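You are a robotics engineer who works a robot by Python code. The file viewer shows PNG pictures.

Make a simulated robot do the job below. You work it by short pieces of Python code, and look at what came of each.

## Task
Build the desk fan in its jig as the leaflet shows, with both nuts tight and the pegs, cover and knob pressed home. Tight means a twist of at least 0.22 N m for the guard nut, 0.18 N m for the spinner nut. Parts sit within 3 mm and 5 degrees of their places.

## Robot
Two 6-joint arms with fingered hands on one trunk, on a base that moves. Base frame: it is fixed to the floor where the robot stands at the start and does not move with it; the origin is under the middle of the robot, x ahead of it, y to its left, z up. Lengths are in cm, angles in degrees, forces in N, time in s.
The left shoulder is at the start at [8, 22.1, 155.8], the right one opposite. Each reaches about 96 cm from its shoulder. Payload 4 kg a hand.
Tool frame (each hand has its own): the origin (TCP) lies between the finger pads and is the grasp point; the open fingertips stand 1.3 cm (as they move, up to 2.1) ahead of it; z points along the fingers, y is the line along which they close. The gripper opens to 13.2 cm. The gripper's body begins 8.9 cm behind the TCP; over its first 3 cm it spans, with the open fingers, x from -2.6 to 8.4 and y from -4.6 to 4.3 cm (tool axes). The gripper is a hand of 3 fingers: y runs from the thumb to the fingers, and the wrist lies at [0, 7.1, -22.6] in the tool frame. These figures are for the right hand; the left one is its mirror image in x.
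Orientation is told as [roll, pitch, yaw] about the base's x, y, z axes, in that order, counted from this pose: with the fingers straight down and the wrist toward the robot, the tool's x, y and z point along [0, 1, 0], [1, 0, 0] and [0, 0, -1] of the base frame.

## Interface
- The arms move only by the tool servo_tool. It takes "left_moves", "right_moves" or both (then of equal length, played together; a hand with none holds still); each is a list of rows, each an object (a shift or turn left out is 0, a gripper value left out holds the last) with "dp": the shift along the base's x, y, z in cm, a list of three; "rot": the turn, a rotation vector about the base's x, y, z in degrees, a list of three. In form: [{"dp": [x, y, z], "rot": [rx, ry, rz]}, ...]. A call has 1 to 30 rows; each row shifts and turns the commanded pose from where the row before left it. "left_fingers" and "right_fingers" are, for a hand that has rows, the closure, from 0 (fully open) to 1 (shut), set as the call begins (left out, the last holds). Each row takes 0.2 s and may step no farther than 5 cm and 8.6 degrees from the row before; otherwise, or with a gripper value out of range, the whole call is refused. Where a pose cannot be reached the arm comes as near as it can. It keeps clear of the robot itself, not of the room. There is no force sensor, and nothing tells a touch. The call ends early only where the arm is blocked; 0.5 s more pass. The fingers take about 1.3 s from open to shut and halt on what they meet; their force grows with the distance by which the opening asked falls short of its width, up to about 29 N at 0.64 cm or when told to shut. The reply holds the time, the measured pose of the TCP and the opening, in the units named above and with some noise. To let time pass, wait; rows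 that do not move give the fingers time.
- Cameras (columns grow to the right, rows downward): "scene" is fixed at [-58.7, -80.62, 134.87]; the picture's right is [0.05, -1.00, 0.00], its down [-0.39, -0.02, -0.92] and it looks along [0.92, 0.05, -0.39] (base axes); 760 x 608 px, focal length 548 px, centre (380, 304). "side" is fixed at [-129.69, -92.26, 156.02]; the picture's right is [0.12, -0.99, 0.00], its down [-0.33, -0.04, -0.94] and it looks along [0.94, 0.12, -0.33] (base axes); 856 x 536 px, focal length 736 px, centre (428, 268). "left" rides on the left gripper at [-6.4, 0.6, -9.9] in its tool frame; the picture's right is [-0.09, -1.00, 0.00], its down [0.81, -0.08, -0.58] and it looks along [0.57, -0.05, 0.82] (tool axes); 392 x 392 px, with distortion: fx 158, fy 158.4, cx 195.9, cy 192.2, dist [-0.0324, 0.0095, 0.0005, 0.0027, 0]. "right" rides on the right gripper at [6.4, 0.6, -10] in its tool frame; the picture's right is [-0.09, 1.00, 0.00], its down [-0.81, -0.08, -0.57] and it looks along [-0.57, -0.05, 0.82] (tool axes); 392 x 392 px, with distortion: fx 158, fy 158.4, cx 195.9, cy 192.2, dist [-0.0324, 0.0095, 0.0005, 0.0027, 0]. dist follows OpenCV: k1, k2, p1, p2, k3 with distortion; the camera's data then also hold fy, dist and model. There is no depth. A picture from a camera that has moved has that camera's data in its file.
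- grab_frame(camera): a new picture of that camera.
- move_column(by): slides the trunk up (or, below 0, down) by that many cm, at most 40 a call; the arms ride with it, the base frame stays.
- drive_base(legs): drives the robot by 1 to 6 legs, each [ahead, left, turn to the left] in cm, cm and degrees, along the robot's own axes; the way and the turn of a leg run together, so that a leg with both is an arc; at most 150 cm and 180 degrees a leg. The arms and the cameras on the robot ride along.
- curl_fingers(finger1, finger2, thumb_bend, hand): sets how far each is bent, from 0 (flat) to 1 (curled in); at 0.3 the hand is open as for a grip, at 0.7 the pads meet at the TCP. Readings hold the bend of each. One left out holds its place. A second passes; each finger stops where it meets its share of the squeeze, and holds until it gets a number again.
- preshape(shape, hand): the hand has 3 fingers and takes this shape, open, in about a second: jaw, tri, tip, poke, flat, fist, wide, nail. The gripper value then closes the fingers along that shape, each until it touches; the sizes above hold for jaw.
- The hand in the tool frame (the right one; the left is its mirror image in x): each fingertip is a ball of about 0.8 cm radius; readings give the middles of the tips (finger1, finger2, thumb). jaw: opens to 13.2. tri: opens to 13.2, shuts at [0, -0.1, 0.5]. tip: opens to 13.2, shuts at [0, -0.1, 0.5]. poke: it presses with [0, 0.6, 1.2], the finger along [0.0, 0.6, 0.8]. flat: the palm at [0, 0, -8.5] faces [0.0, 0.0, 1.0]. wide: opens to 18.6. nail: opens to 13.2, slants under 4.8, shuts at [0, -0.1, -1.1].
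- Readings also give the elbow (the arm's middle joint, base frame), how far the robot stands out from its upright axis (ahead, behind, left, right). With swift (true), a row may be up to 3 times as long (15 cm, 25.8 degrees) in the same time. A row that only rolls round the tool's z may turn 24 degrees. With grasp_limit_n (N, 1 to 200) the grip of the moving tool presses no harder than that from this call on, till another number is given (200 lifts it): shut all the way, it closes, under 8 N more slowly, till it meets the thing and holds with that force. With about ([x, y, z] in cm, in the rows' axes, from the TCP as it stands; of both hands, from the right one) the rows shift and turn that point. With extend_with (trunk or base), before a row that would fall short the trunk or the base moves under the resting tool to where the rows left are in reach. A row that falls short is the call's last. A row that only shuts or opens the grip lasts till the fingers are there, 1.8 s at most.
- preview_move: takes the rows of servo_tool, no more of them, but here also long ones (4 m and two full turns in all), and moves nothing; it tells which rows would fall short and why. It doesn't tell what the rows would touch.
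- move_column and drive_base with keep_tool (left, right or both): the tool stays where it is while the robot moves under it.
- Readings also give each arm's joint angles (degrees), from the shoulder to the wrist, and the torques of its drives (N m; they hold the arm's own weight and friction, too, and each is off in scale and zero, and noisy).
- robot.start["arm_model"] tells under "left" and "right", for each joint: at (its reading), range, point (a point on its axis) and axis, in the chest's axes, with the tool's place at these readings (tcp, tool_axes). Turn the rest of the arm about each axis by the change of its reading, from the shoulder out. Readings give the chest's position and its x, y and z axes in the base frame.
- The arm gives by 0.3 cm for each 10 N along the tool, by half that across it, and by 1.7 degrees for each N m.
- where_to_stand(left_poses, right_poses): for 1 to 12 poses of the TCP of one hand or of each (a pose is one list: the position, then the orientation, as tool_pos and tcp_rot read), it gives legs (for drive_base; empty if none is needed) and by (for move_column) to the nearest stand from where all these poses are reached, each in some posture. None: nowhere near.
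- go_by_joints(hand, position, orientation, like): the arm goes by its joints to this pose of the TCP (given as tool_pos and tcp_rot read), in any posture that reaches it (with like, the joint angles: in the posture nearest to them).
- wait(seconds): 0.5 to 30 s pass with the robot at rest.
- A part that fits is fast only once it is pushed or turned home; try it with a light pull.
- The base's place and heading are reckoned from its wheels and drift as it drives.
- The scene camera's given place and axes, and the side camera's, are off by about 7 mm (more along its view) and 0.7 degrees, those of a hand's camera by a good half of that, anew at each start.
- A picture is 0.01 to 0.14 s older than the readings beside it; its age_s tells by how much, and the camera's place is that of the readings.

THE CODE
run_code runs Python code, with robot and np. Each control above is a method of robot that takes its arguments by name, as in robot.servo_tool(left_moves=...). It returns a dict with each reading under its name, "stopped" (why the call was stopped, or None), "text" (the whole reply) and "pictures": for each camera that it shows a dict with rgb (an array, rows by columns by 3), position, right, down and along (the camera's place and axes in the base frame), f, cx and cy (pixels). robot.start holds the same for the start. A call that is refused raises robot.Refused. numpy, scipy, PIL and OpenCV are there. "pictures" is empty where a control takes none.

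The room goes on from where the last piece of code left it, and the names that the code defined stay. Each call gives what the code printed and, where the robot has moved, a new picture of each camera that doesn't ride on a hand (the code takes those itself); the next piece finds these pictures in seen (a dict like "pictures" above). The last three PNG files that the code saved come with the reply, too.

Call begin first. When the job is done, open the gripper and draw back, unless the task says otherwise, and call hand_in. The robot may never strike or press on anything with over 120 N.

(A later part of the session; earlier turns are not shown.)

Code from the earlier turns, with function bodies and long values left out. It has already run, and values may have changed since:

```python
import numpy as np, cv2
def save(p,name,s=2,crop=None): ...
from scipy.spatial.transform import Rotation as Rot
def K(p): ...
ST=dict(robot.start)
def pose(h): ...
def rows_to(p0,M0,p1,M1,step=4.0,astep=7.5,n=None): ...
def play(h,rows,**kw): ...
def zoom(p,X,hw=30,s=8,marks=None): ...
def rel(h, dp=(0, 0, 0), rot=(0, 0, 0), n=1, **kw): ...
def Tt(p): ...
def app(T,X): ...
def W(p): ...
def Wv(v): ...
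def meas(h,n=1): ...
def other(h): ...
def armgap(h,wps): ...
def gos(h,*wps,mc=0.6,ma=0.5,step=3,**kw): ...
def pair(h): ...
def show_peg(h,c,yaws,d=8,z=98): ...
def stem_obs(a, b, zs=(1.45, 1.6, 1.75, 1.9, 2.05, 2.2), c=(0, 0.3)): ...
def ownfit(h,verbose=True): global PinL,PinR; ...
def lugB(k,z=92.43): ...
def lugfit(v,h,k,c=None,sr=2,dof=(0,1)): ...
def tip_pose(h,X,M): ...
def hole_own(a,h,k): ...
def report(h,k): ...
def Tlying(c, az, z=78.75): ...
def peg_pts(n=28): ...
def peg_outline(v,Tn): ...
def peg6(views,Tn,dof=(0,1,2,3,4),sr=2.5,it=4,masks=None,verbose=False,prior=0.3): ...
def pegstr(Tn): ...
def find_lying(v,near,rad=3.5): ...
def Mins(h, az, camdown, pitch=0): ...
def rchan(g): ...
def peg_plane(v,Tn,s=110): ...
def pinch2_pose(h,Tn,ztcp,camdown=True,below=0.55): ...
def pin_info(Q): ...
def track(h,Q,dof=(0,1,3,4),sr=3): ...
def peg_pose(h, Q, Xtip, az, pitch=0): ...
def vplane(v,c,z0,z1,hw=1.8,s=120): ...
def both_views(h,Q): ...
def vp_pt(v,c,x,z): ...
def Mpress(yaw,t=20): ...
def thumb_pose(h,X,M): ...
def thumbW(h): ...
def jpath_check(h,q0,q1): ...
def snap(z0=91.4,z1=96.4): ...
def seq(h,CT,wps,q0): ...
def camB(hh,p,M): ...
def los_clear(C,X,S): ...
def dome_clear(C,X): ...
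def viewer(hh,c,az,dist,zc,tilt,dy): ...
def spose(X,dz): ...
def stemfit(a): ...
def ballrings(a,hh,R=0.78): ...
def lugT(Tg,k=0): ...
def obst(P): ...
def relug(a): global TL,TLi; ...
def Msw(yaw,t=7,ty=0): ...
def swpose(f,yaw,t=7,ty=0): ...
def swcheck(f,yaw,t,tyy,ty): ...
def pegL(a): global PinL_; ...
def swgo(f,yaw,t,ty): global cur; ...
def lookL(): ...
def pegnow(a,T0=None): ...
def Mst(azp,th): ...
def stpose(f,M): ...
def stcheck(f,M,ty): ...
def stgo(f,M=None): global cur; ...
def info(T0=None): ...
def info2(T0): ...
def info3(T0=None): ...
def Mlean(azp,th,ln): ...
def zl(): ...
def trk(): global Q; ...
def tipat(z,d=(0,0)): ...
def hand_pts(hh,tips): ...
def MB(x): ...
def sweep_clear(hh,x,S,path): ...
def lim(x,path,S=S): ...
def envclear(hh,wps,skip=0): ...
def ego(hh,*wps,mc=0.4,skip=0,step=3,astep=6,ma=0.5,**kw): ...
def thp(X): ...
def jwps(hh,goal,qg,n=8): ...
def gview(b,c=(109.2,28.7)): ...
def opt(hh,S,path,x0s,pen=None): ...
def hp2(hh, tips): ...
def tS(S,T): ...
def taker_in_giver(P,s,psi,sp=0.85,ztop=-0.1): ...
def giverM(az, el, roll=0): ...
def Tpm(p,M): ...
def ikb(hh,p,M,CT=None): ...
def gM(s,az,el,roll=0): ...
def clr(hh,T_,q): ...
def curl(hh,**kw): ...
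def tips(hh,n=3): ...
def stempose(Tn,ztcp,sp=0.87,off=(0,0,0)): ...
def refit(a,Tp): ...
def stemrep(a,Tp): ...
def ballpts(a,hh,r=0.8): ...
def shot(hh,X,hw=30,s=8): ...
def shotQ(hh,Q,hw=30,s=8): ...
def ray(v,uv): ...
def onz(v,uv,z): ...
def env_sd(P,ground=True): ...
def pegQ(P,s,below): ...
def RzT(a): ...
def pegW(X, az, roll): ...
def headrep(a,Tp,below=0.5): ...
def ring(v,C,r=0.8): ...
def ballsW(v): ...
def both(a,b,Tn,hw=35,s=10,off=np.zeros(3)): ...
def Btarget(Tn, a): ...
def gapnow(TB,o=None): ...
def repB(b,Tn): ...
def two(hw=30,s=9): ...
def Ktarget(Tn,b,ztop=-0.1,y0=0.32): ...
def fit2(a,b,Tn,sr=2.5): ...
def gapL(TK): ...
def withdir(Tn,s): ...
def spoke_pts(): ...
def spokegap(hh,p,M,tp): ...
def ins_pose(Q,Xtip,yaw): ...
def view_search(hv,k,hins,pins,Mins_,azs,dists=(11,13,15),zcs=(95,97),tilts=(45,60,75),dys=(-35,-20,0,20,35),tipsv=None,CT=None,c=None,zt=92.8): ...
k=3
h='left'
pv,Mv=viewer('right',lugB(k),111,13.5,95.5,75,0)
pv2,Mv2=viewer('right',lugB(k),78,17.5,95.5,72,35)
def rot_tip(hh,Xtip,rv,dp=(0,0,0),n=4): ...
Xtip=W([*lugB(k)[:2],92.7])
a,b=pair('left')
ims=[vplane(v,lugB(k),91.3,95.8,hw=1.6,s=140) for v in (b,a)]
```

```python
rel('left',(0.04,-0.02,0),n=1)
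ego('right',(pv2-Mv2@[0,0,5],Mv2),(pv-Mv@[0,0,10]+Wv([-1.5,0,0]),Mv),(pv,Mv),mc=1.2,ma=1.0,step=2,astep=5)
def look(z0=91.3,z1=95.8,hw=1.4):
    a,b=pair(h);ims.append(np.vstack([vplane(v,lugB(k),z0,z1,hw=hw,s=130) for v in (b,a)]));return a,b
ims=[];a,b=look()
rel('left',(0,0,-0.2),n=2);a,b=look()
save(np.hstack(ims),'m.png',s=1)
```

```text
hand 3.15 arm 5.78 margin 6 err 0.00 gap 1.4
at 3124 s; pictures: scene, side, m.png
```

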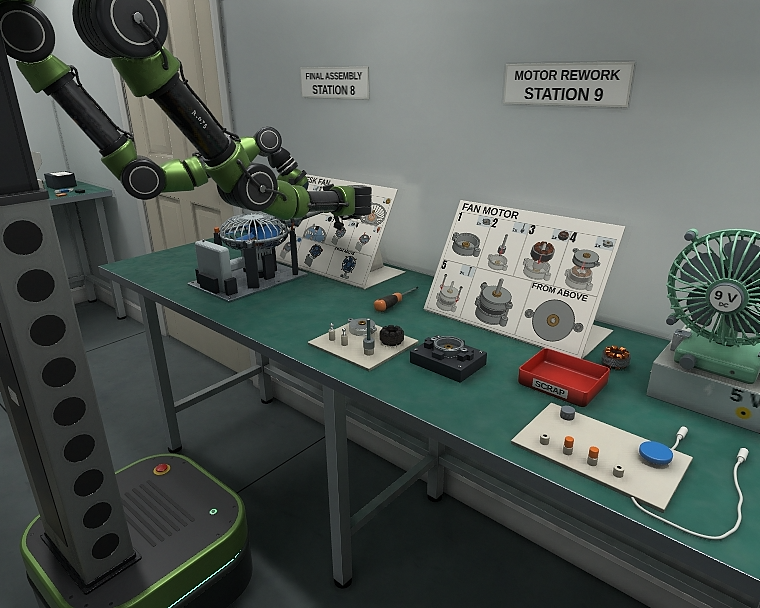

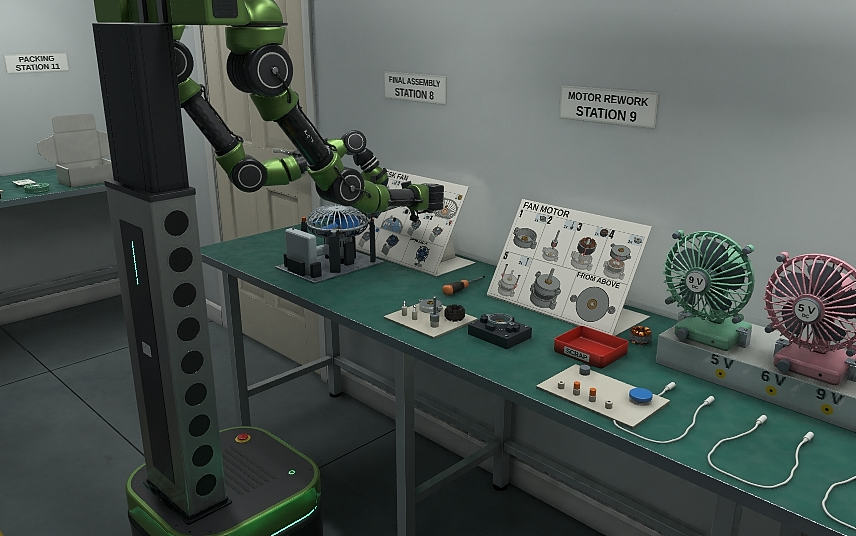

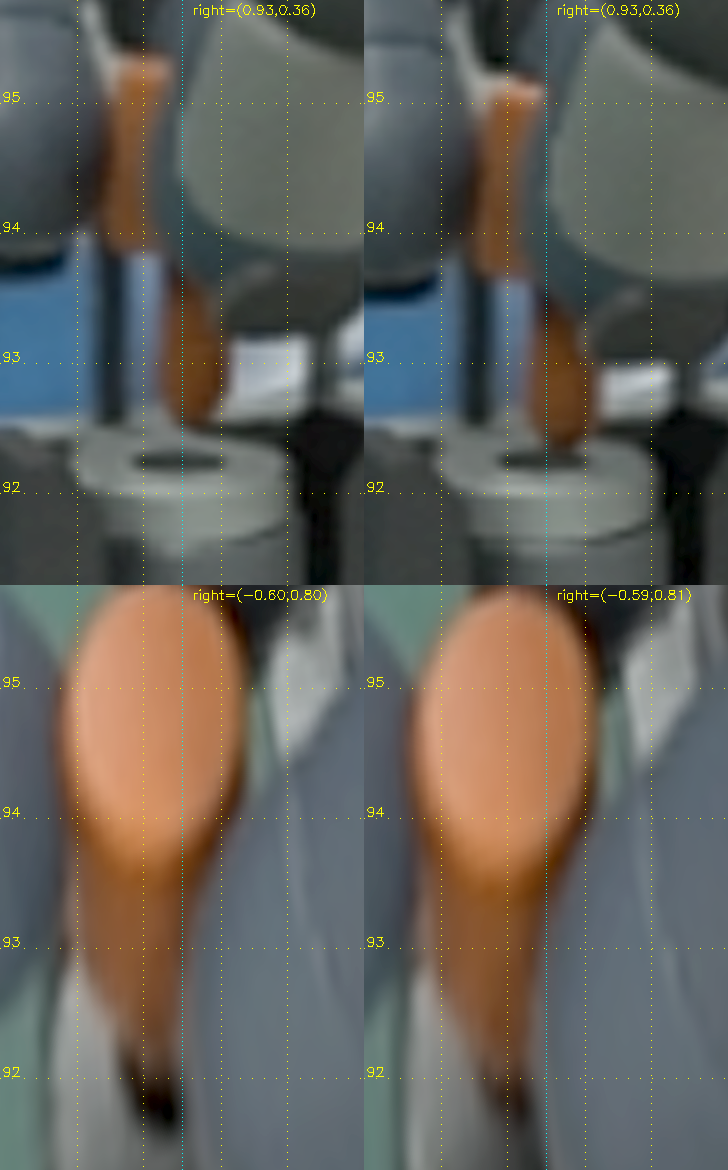

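```python
ims=[]
rel('left',(-0.10,-0.10,0),n=2);a,b=look()
save(np.hstack(ims),'m.png',s=1.3);save(zoom(a,W(lugB(k)),hw=24,s=14),'g.png',s=1)
```

```text
at 3125 s; pictures: scene, side, m.png, g.png
```

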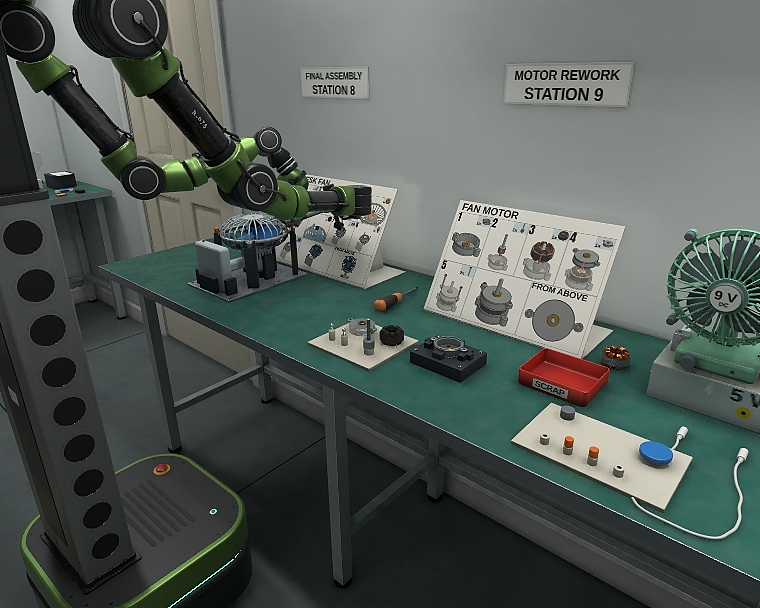

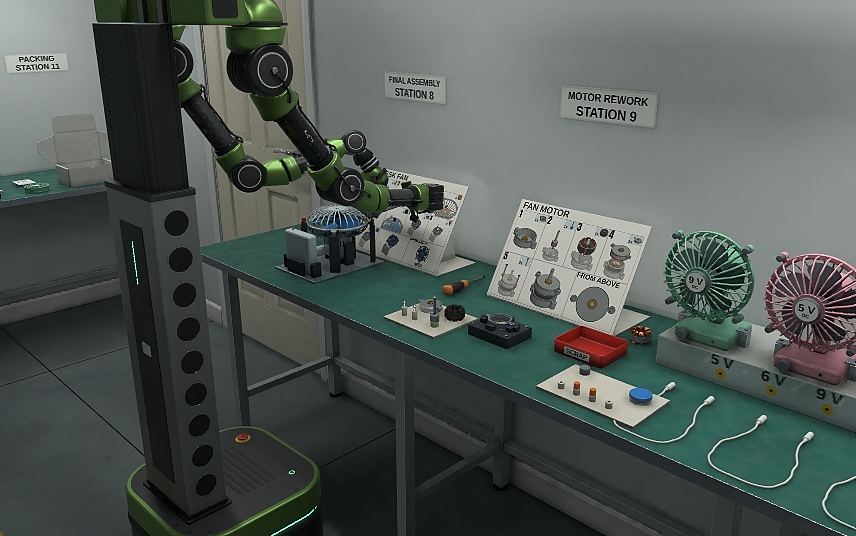

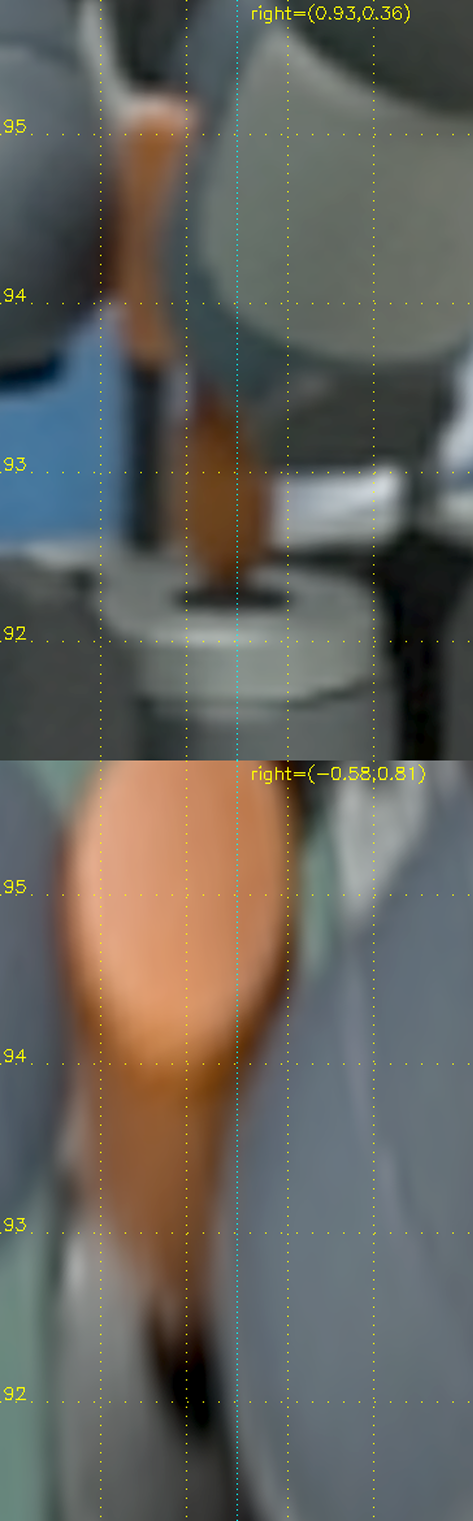

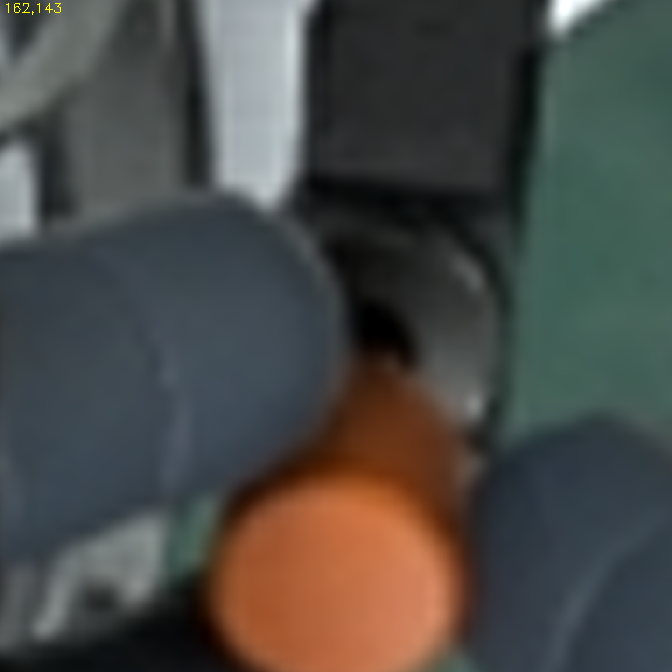

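```python
ims=[]
rel('left',(-0.007,0.085,0),n=1);a,b=look()
rel('left',(0,0,-0.17),n=2);a,b=look()
save(np.hstack(ims),'m.png',s=1.2);print(tips('left',1).tolist())
```

```text
[[-1.17, 1.28, 0.56], [1.22, 1.0, 0.48], [-0.06, -1.0, 0.38]]
at 3128 s; pictures: scene, side, m.png
```

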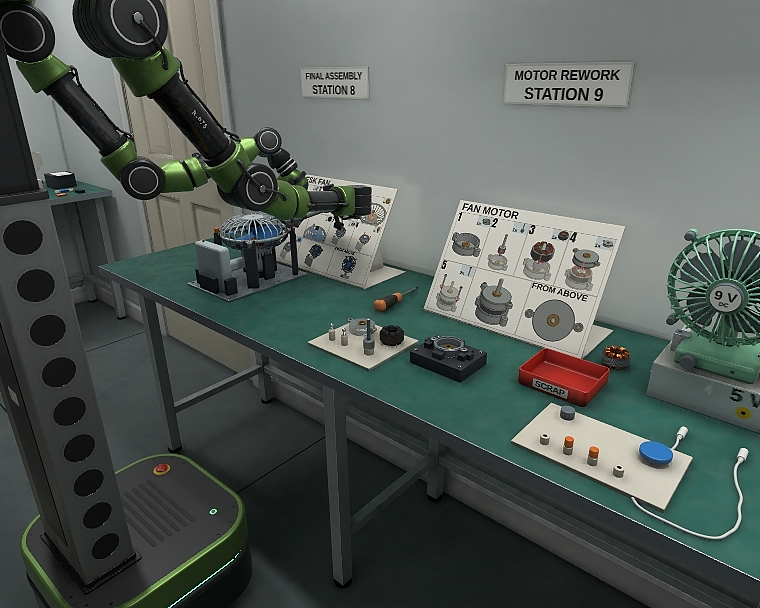

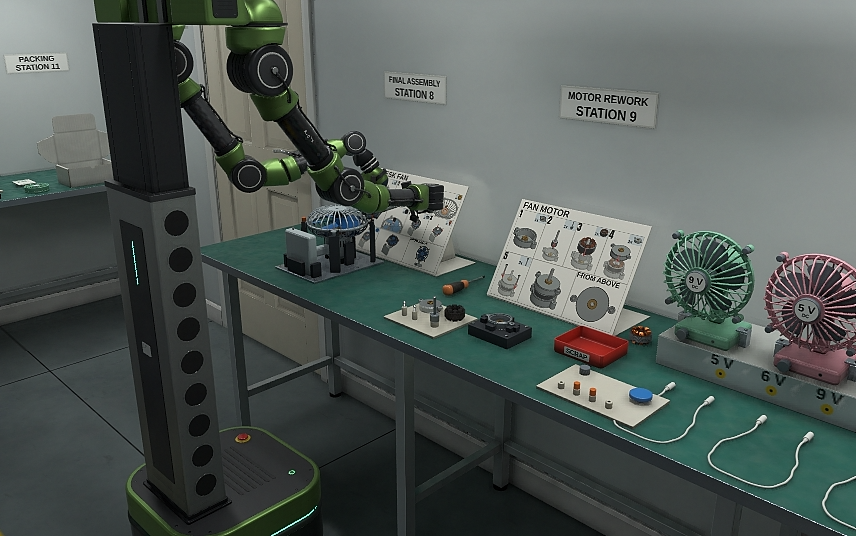

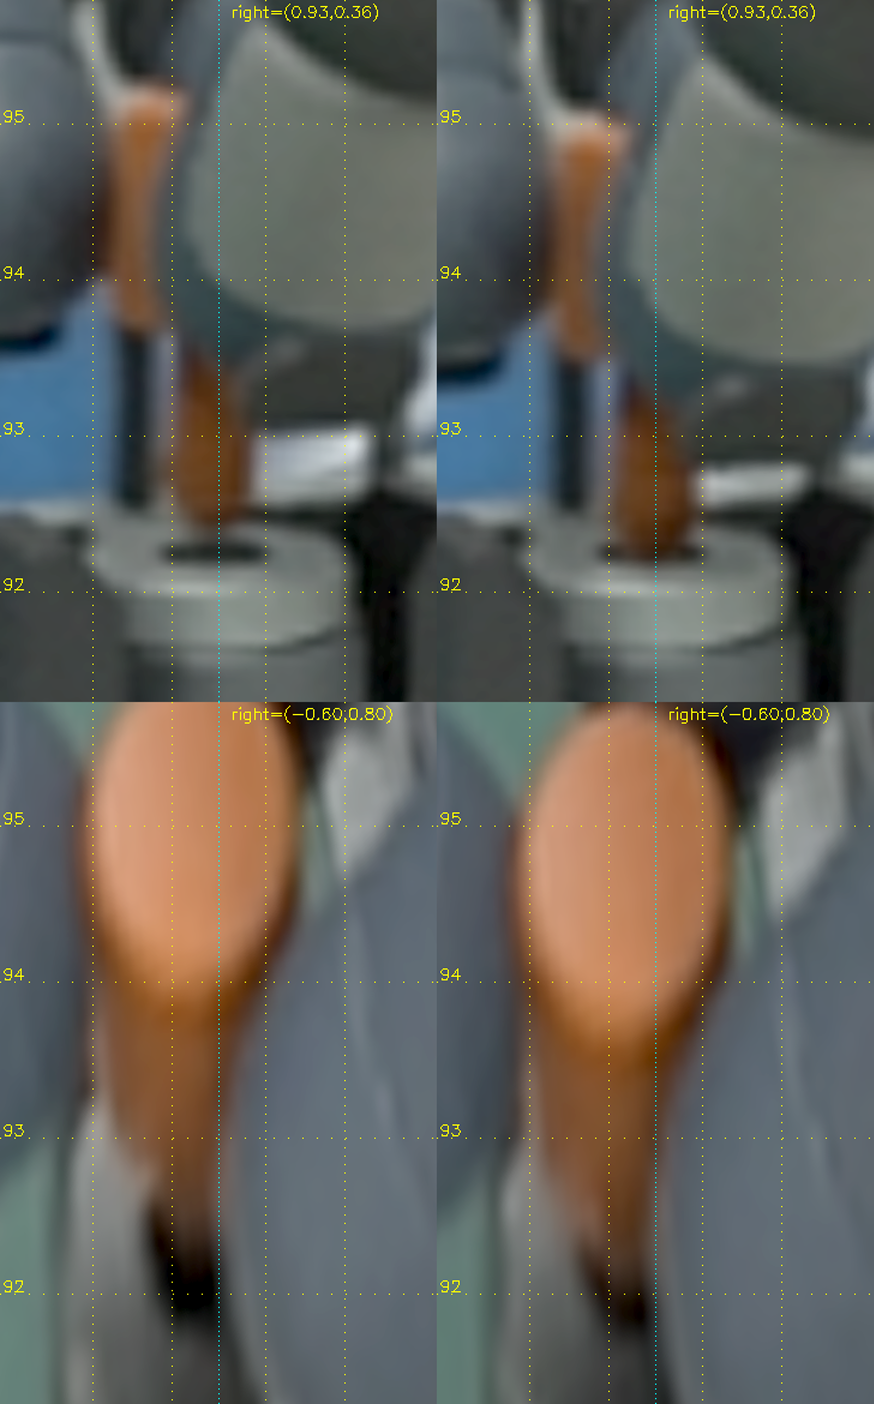

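```python
ims=[];ims2=[]
def own(a): ims2.append(zoom(a,app(Tt(a),np.array([[0,0.4,0.5]]))[0],hw=22,s=10))
own(a)
for i in range(2):
    rel('left',(0,0,-0.1),n=1);a,b=look();own(a)
save(np.hstack(ims),'m.png',s=1.2);save(np.hstack(ims2),'g.png',s=1);print(tips('left',1).tolist())
```

```text
[[-1.12, 1.21, 0.61], [1.19, 0.88, 0.48], [-0.06, -1.0, 0.38]]
at 3131 s; pictures: scene, side, m.png, g.png
```

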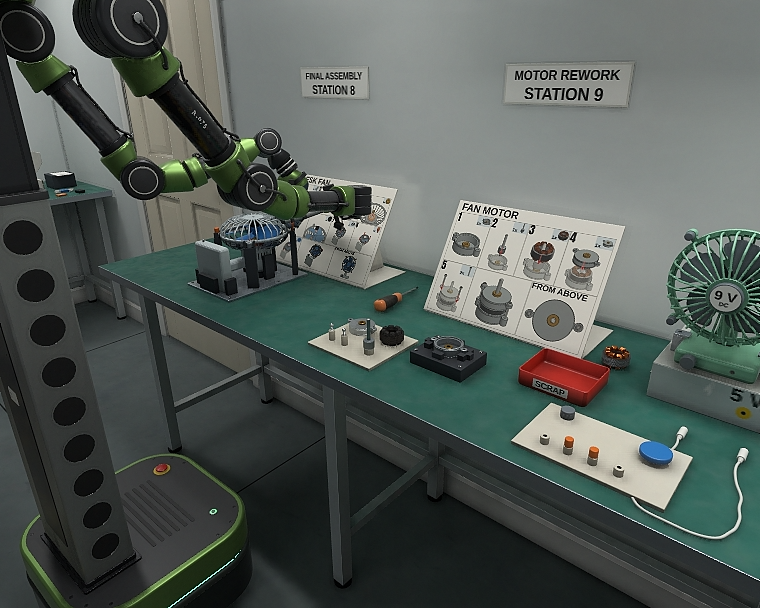

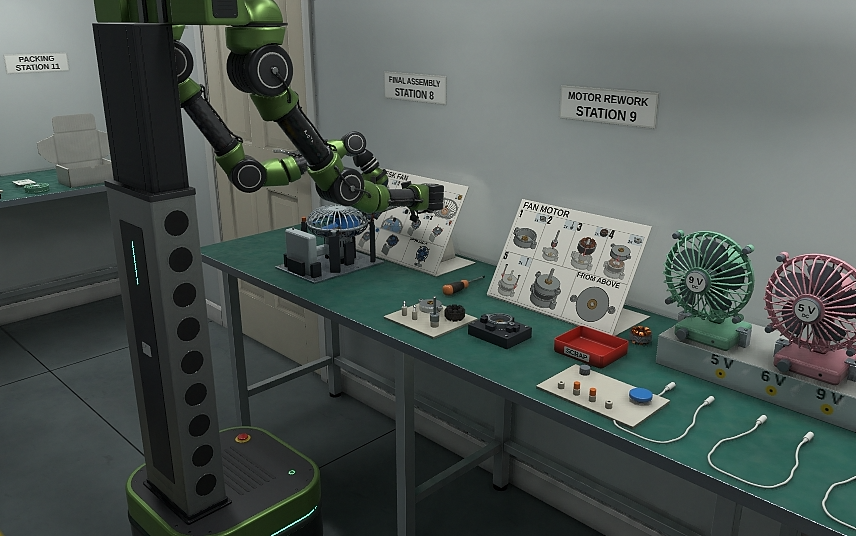

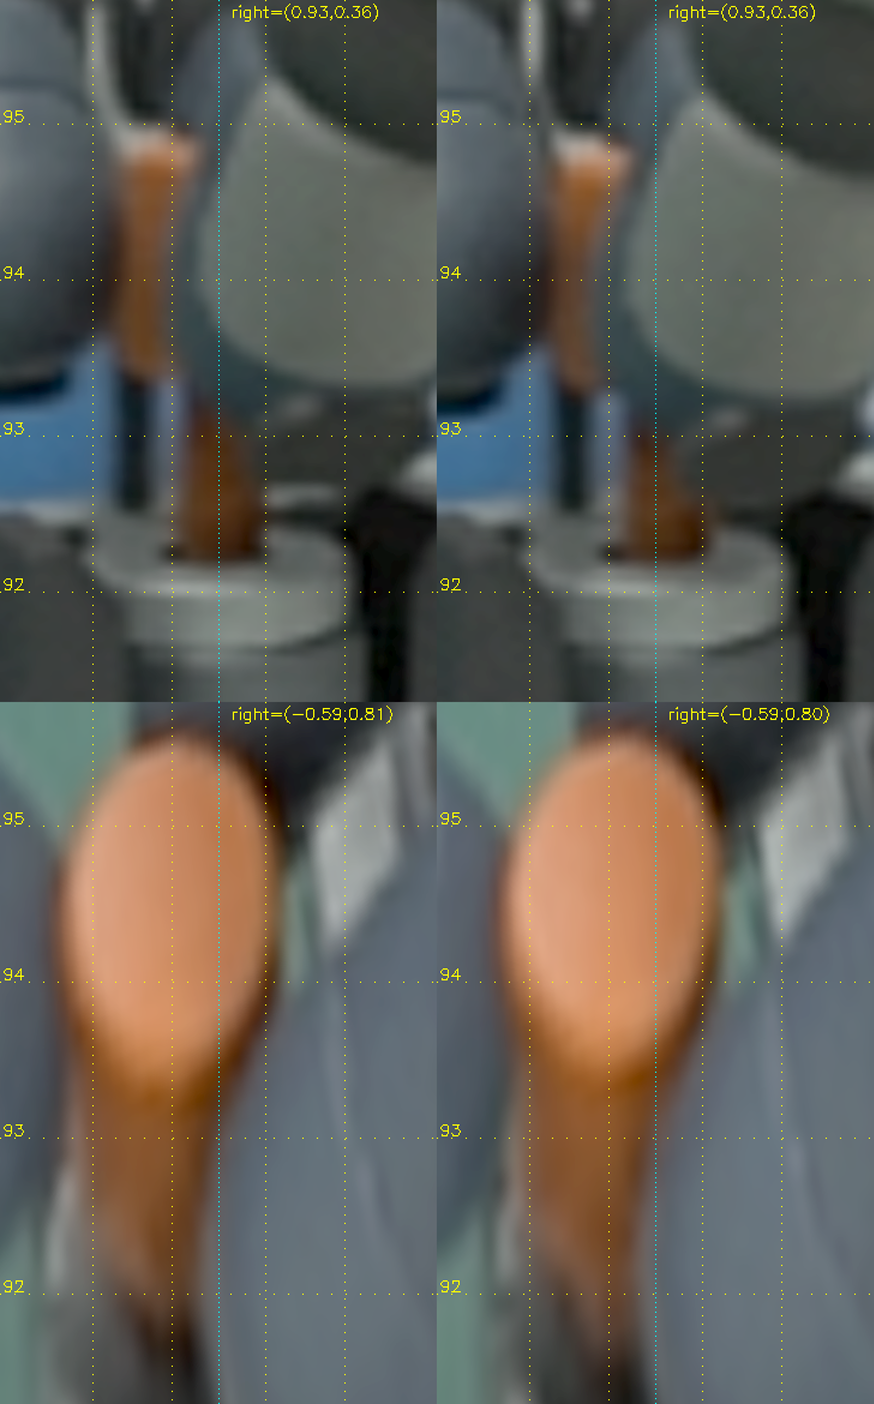

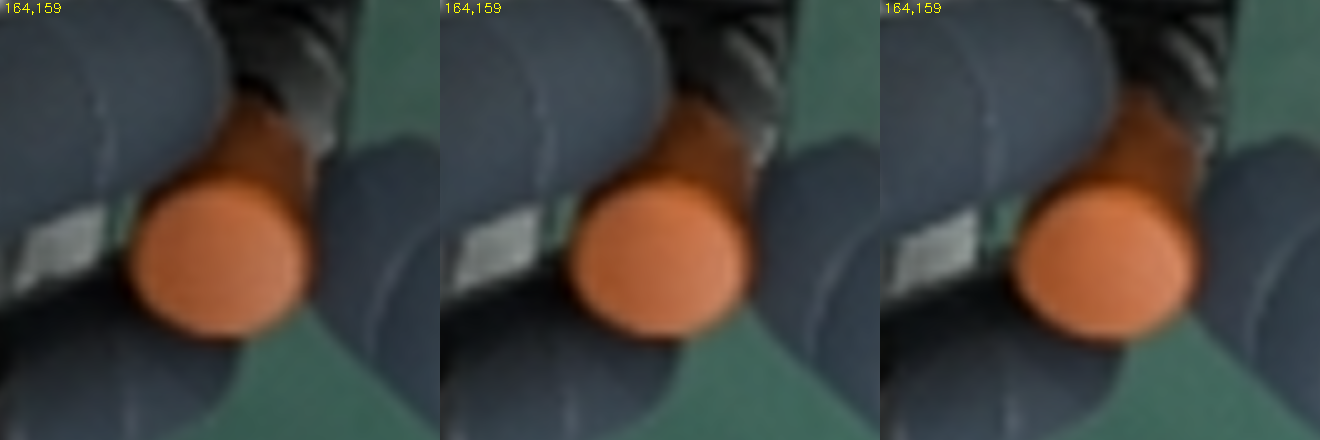

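```python
ims=[];ims2=[]
rel('left',(-0.075,-0.045,0),n=1);a,b=look();own(a)
save(np.hstack(ims),'m.png',s=1.2);save(np.hstack(ims2),'g.png',s=1);print(tips('left',1).tolist())
```

```text
[[-1.12, 1.21, 0.61], [1.19, 0.88, 0.48], [-0.06, -1.0, 0.38]]
at 3132 s; pictures: scene, side, m.png, g.png
```

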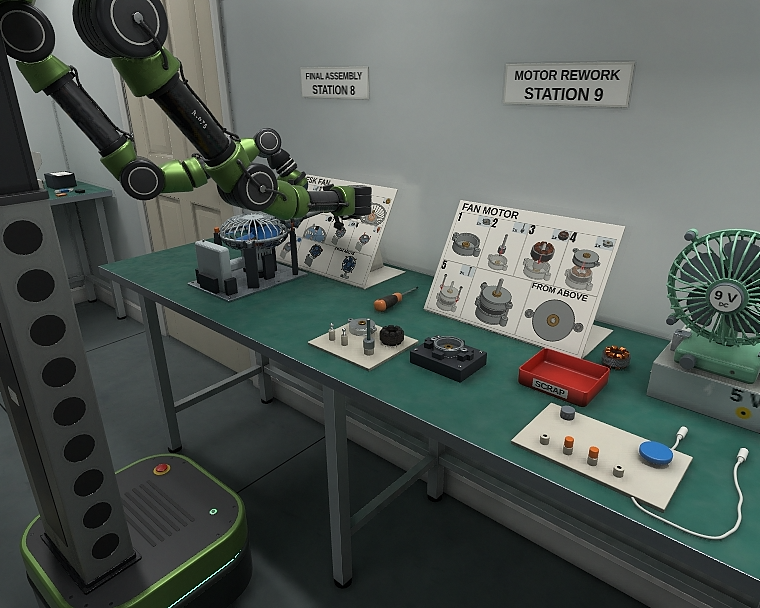

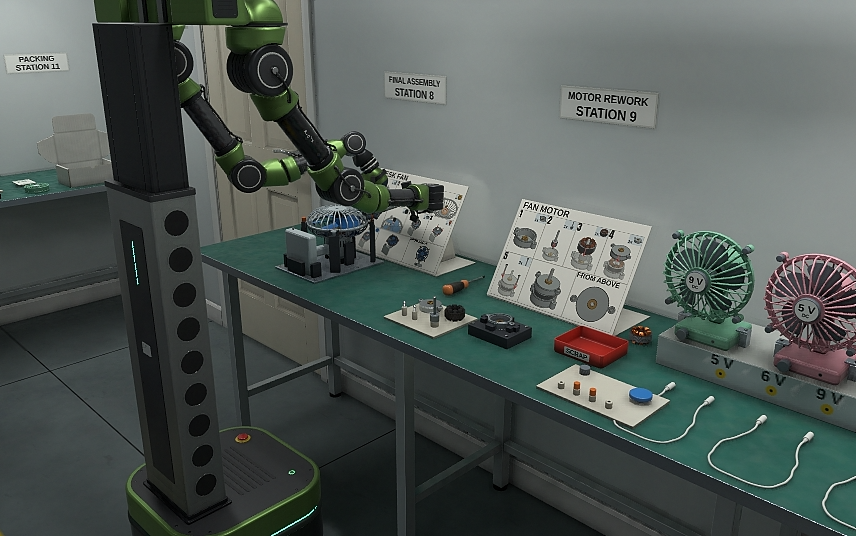

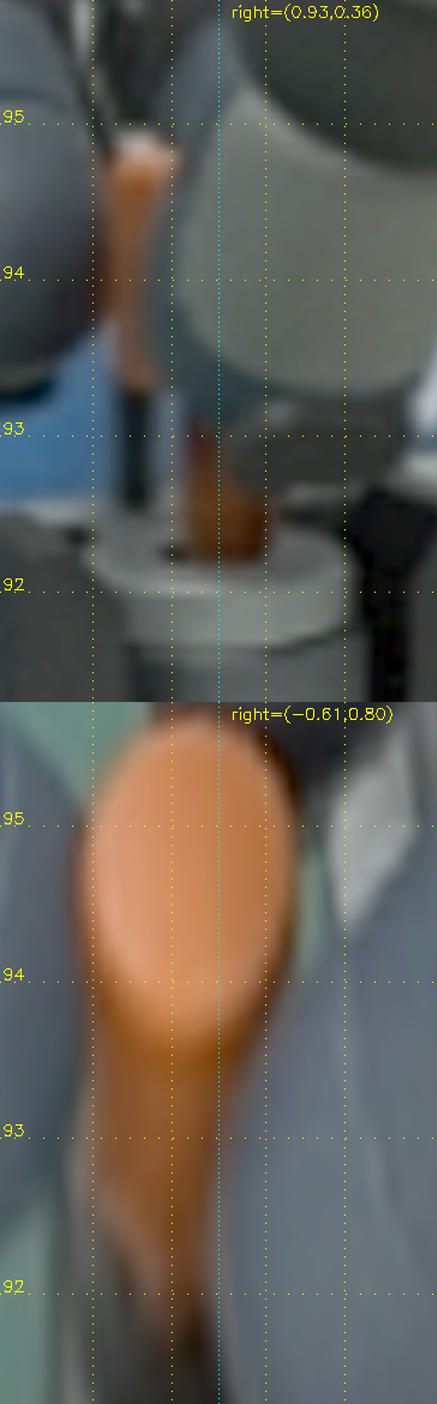

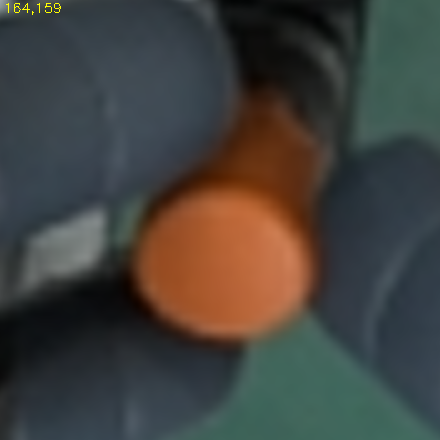

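```python
ims=[];ims2=[]
rel('left',(0.05,0.02,0),n=1)
curl('left',finger1=0.668,finger2=0.672,thumb_bend=0.682);a,b=look();own(a);print(tips('left',1).tolist())
save(np.hstack(ims),'m.png',s=1.2);save(np.hstack(ims2),'g.png',s=1)
```

```text
[[-1.23, 1.43, 0.6], [1.19, 1.2, 0.5], [-0.08, -1.27, 0.41]]
at 3134 s; pictures: scene, side, m.png, g.png
```

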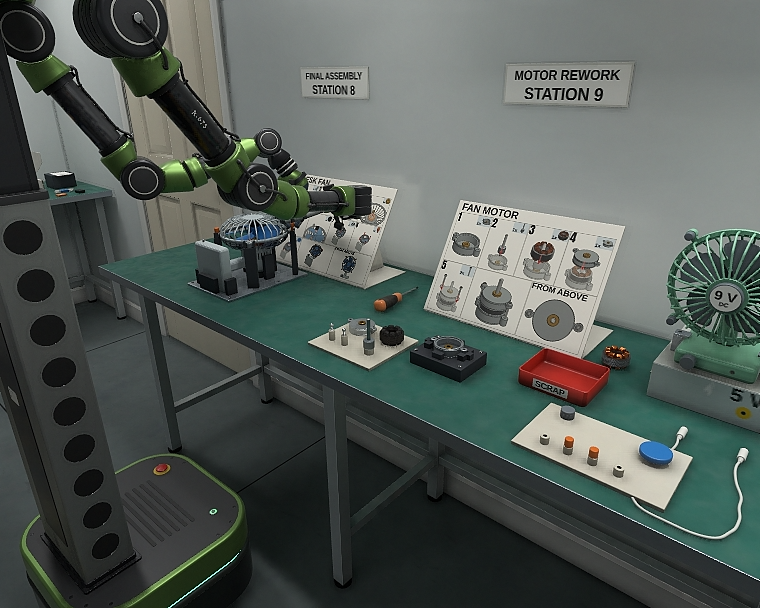

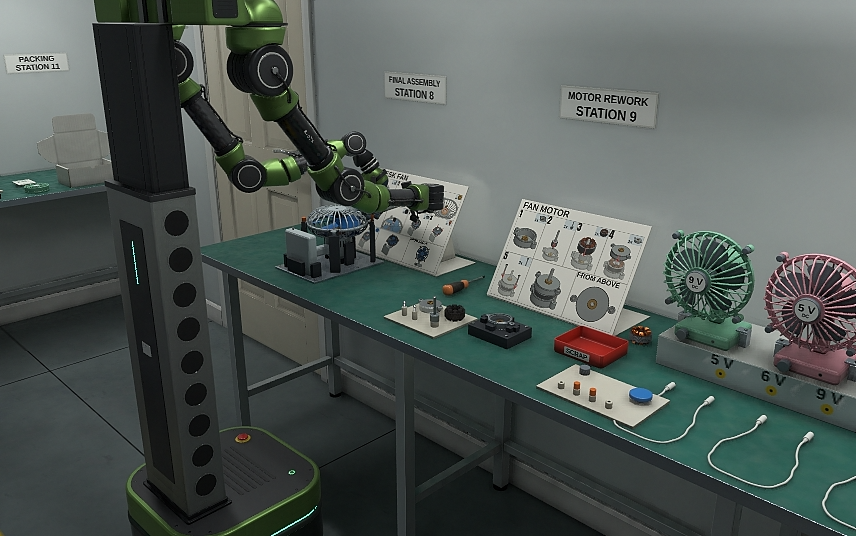

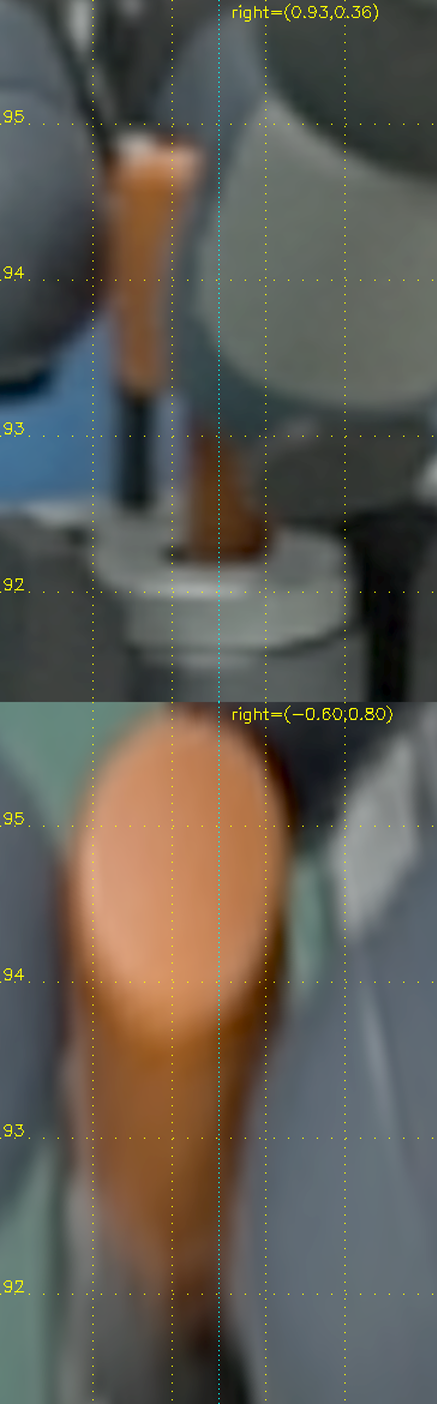

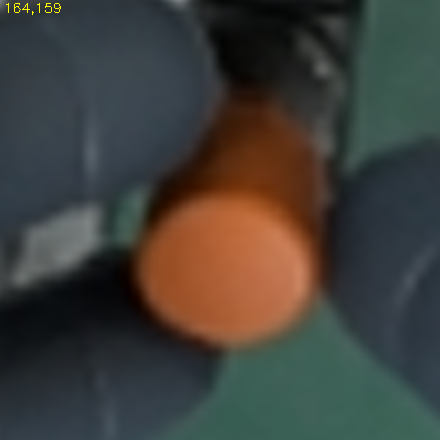

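```python
ims=[];ims2=[]
curl('left',finger1=0.695,finger2=0.695,thumb_bend=0.703);print(tips('left',2).tolist());a,b=look();own(a)
rel('left',(0,0,0.25),n=2);a,b=look();own(a);print(tips('left',1).tolist())
def toV2(): ego('right',(pv-Mv@[0,0,10]+Wv([-1.5,0,0]),Mv),(pv2-Mv2@[0,0,5],Mv2),(pv2,Mv2),mc=1.2,ma=1.0,step=2,astep=5)
def toV1(): ego('right',(pv2-Mv2@[0,0,5],Mv2),(pv-Mv@[0,0,10]+Wv([-1.5,0,0]),Mv),(pv,Mv),mc=1.2,ma=1.0,step=2,astep=5)
toV2();a,b=look();own(a)
save(np.hstack(ims),'m.png',s=1.2);save(np.hstack(ims2),'g.png',s=1)
```

```text
[[-1.23, 1.33, 0.47], [1.19, 1.1, 0.53], [-0.01, -1.06, 0.41]]
[[-1.1, 1.03, 0.46], [1.19, 1.08, 0.55], [0.01, -0.94, 0.38]]
hand 4.10 arm 5.78 margin 6 err 0.00 gap 1.2
at 3143 s; pictures: scene, side, m.png, g.png
```

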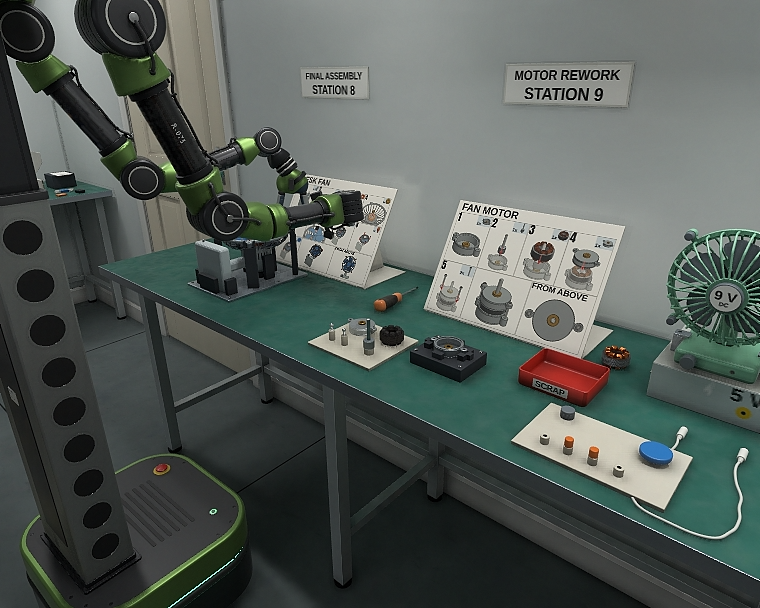

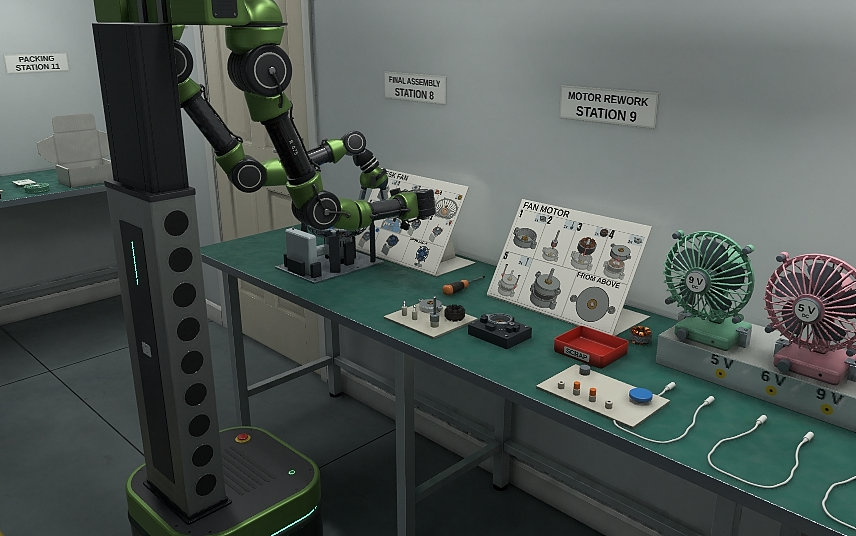

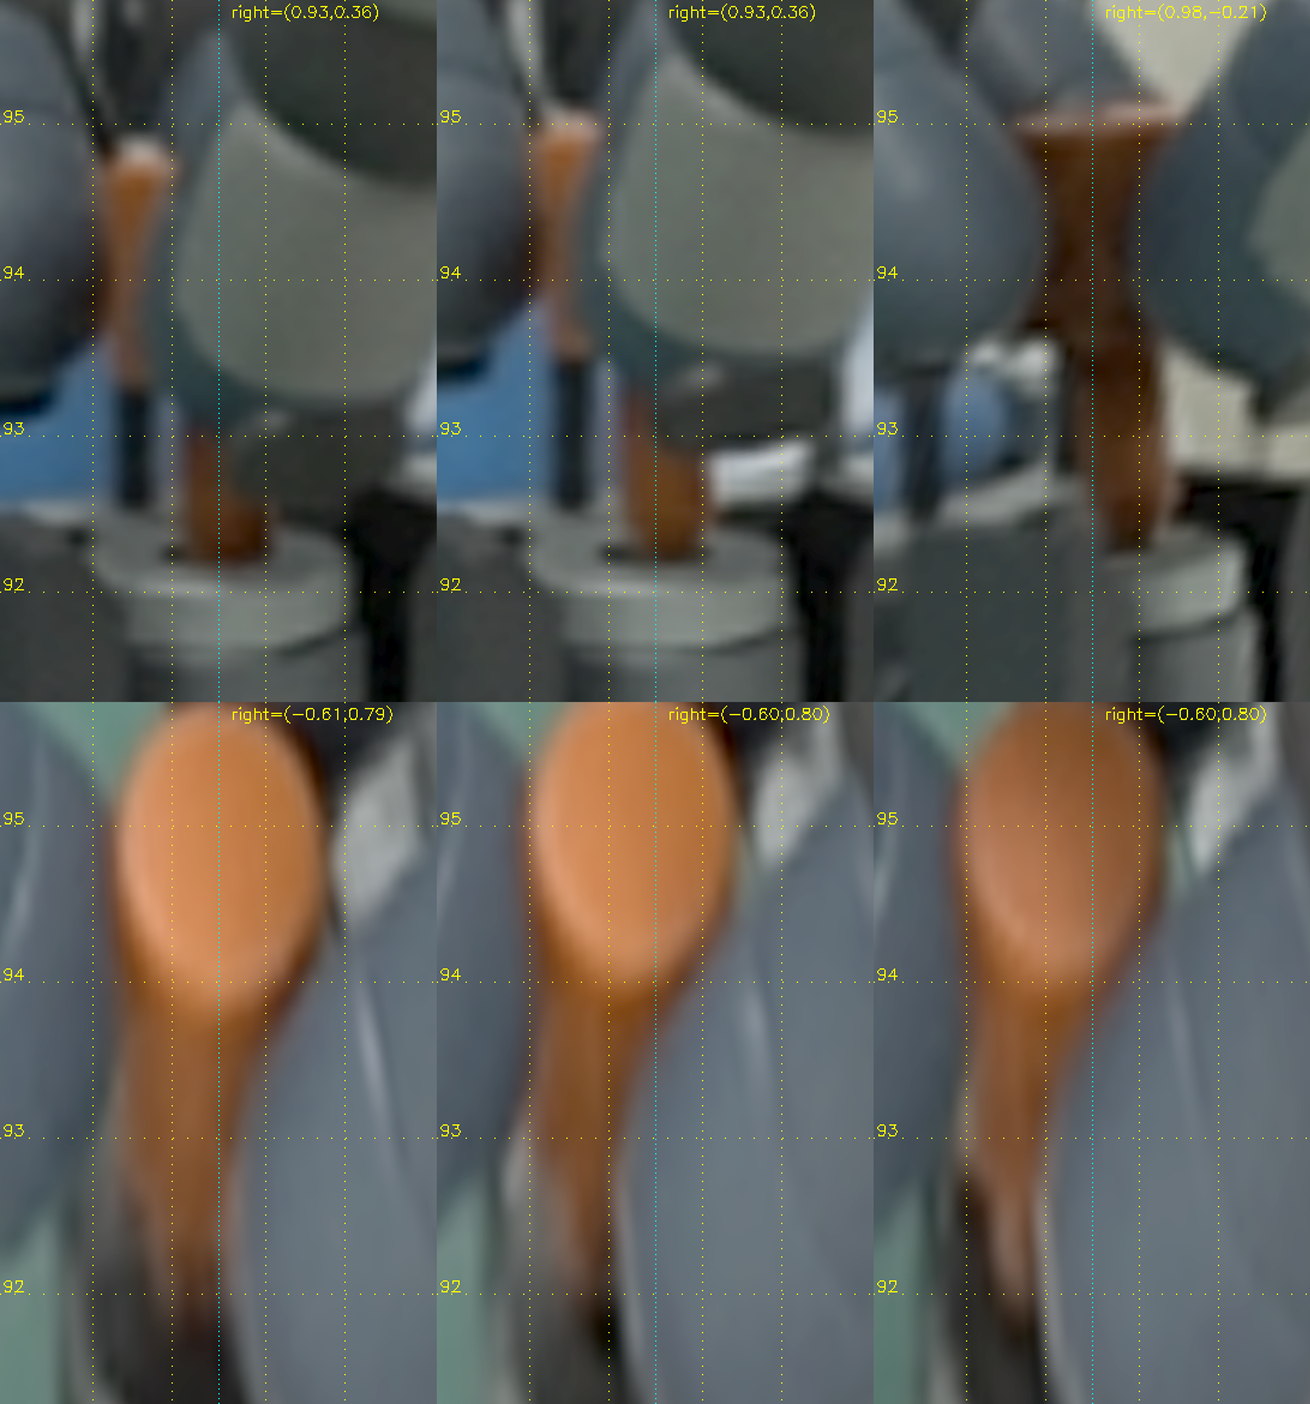

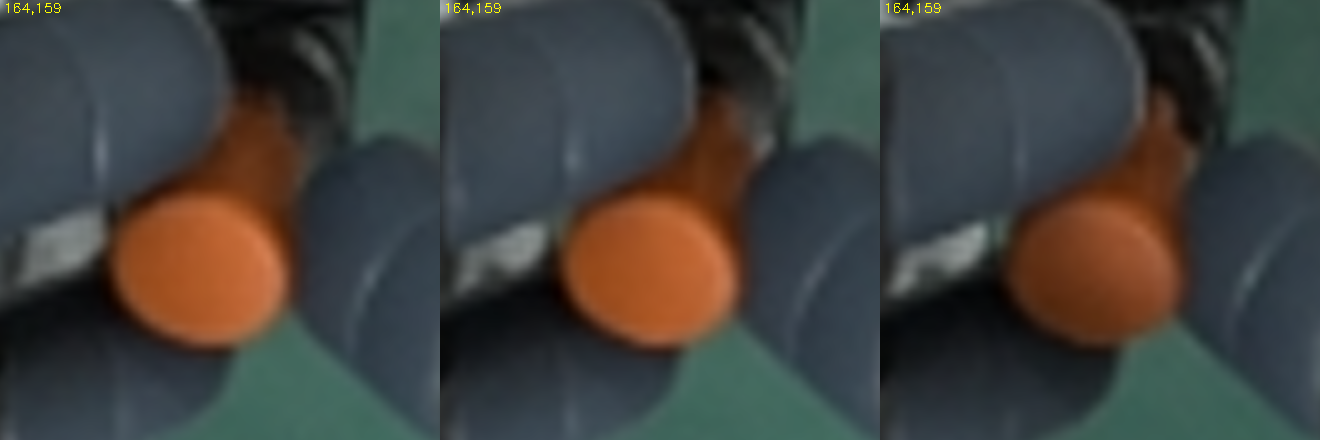

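```python
ims=[];ims2=[]
rel('left',(0,0,0.12),n=1)
rot_tip('left',W([*lugB(k)[:2],92.4])+Wv([0.15,-0.15,0]),np.array([0,4.0,0]),(-0.11,-0.035,0))
a,b=look();own(a)
toV1();a,b=look();own(a);print(tips('left',1).tolist(),spokegap('left',*pose('left'),ST['left_fingertips']))
save(np.hstack(ims),'m.png',s=1.3);save(np.hstack(ims2),'g.png',s=1)
```

```text
hand 3.15 arm 5.78 margin 6 err 0.00 gap 1.5
[[-1.1, 1.03, 0.46], [1.19, 1.08, 0.55], [0.01, -0.94, 0.38]] 0.5481974714934442
at 3150 s; pictures: scene, side, m.png, g.png
```

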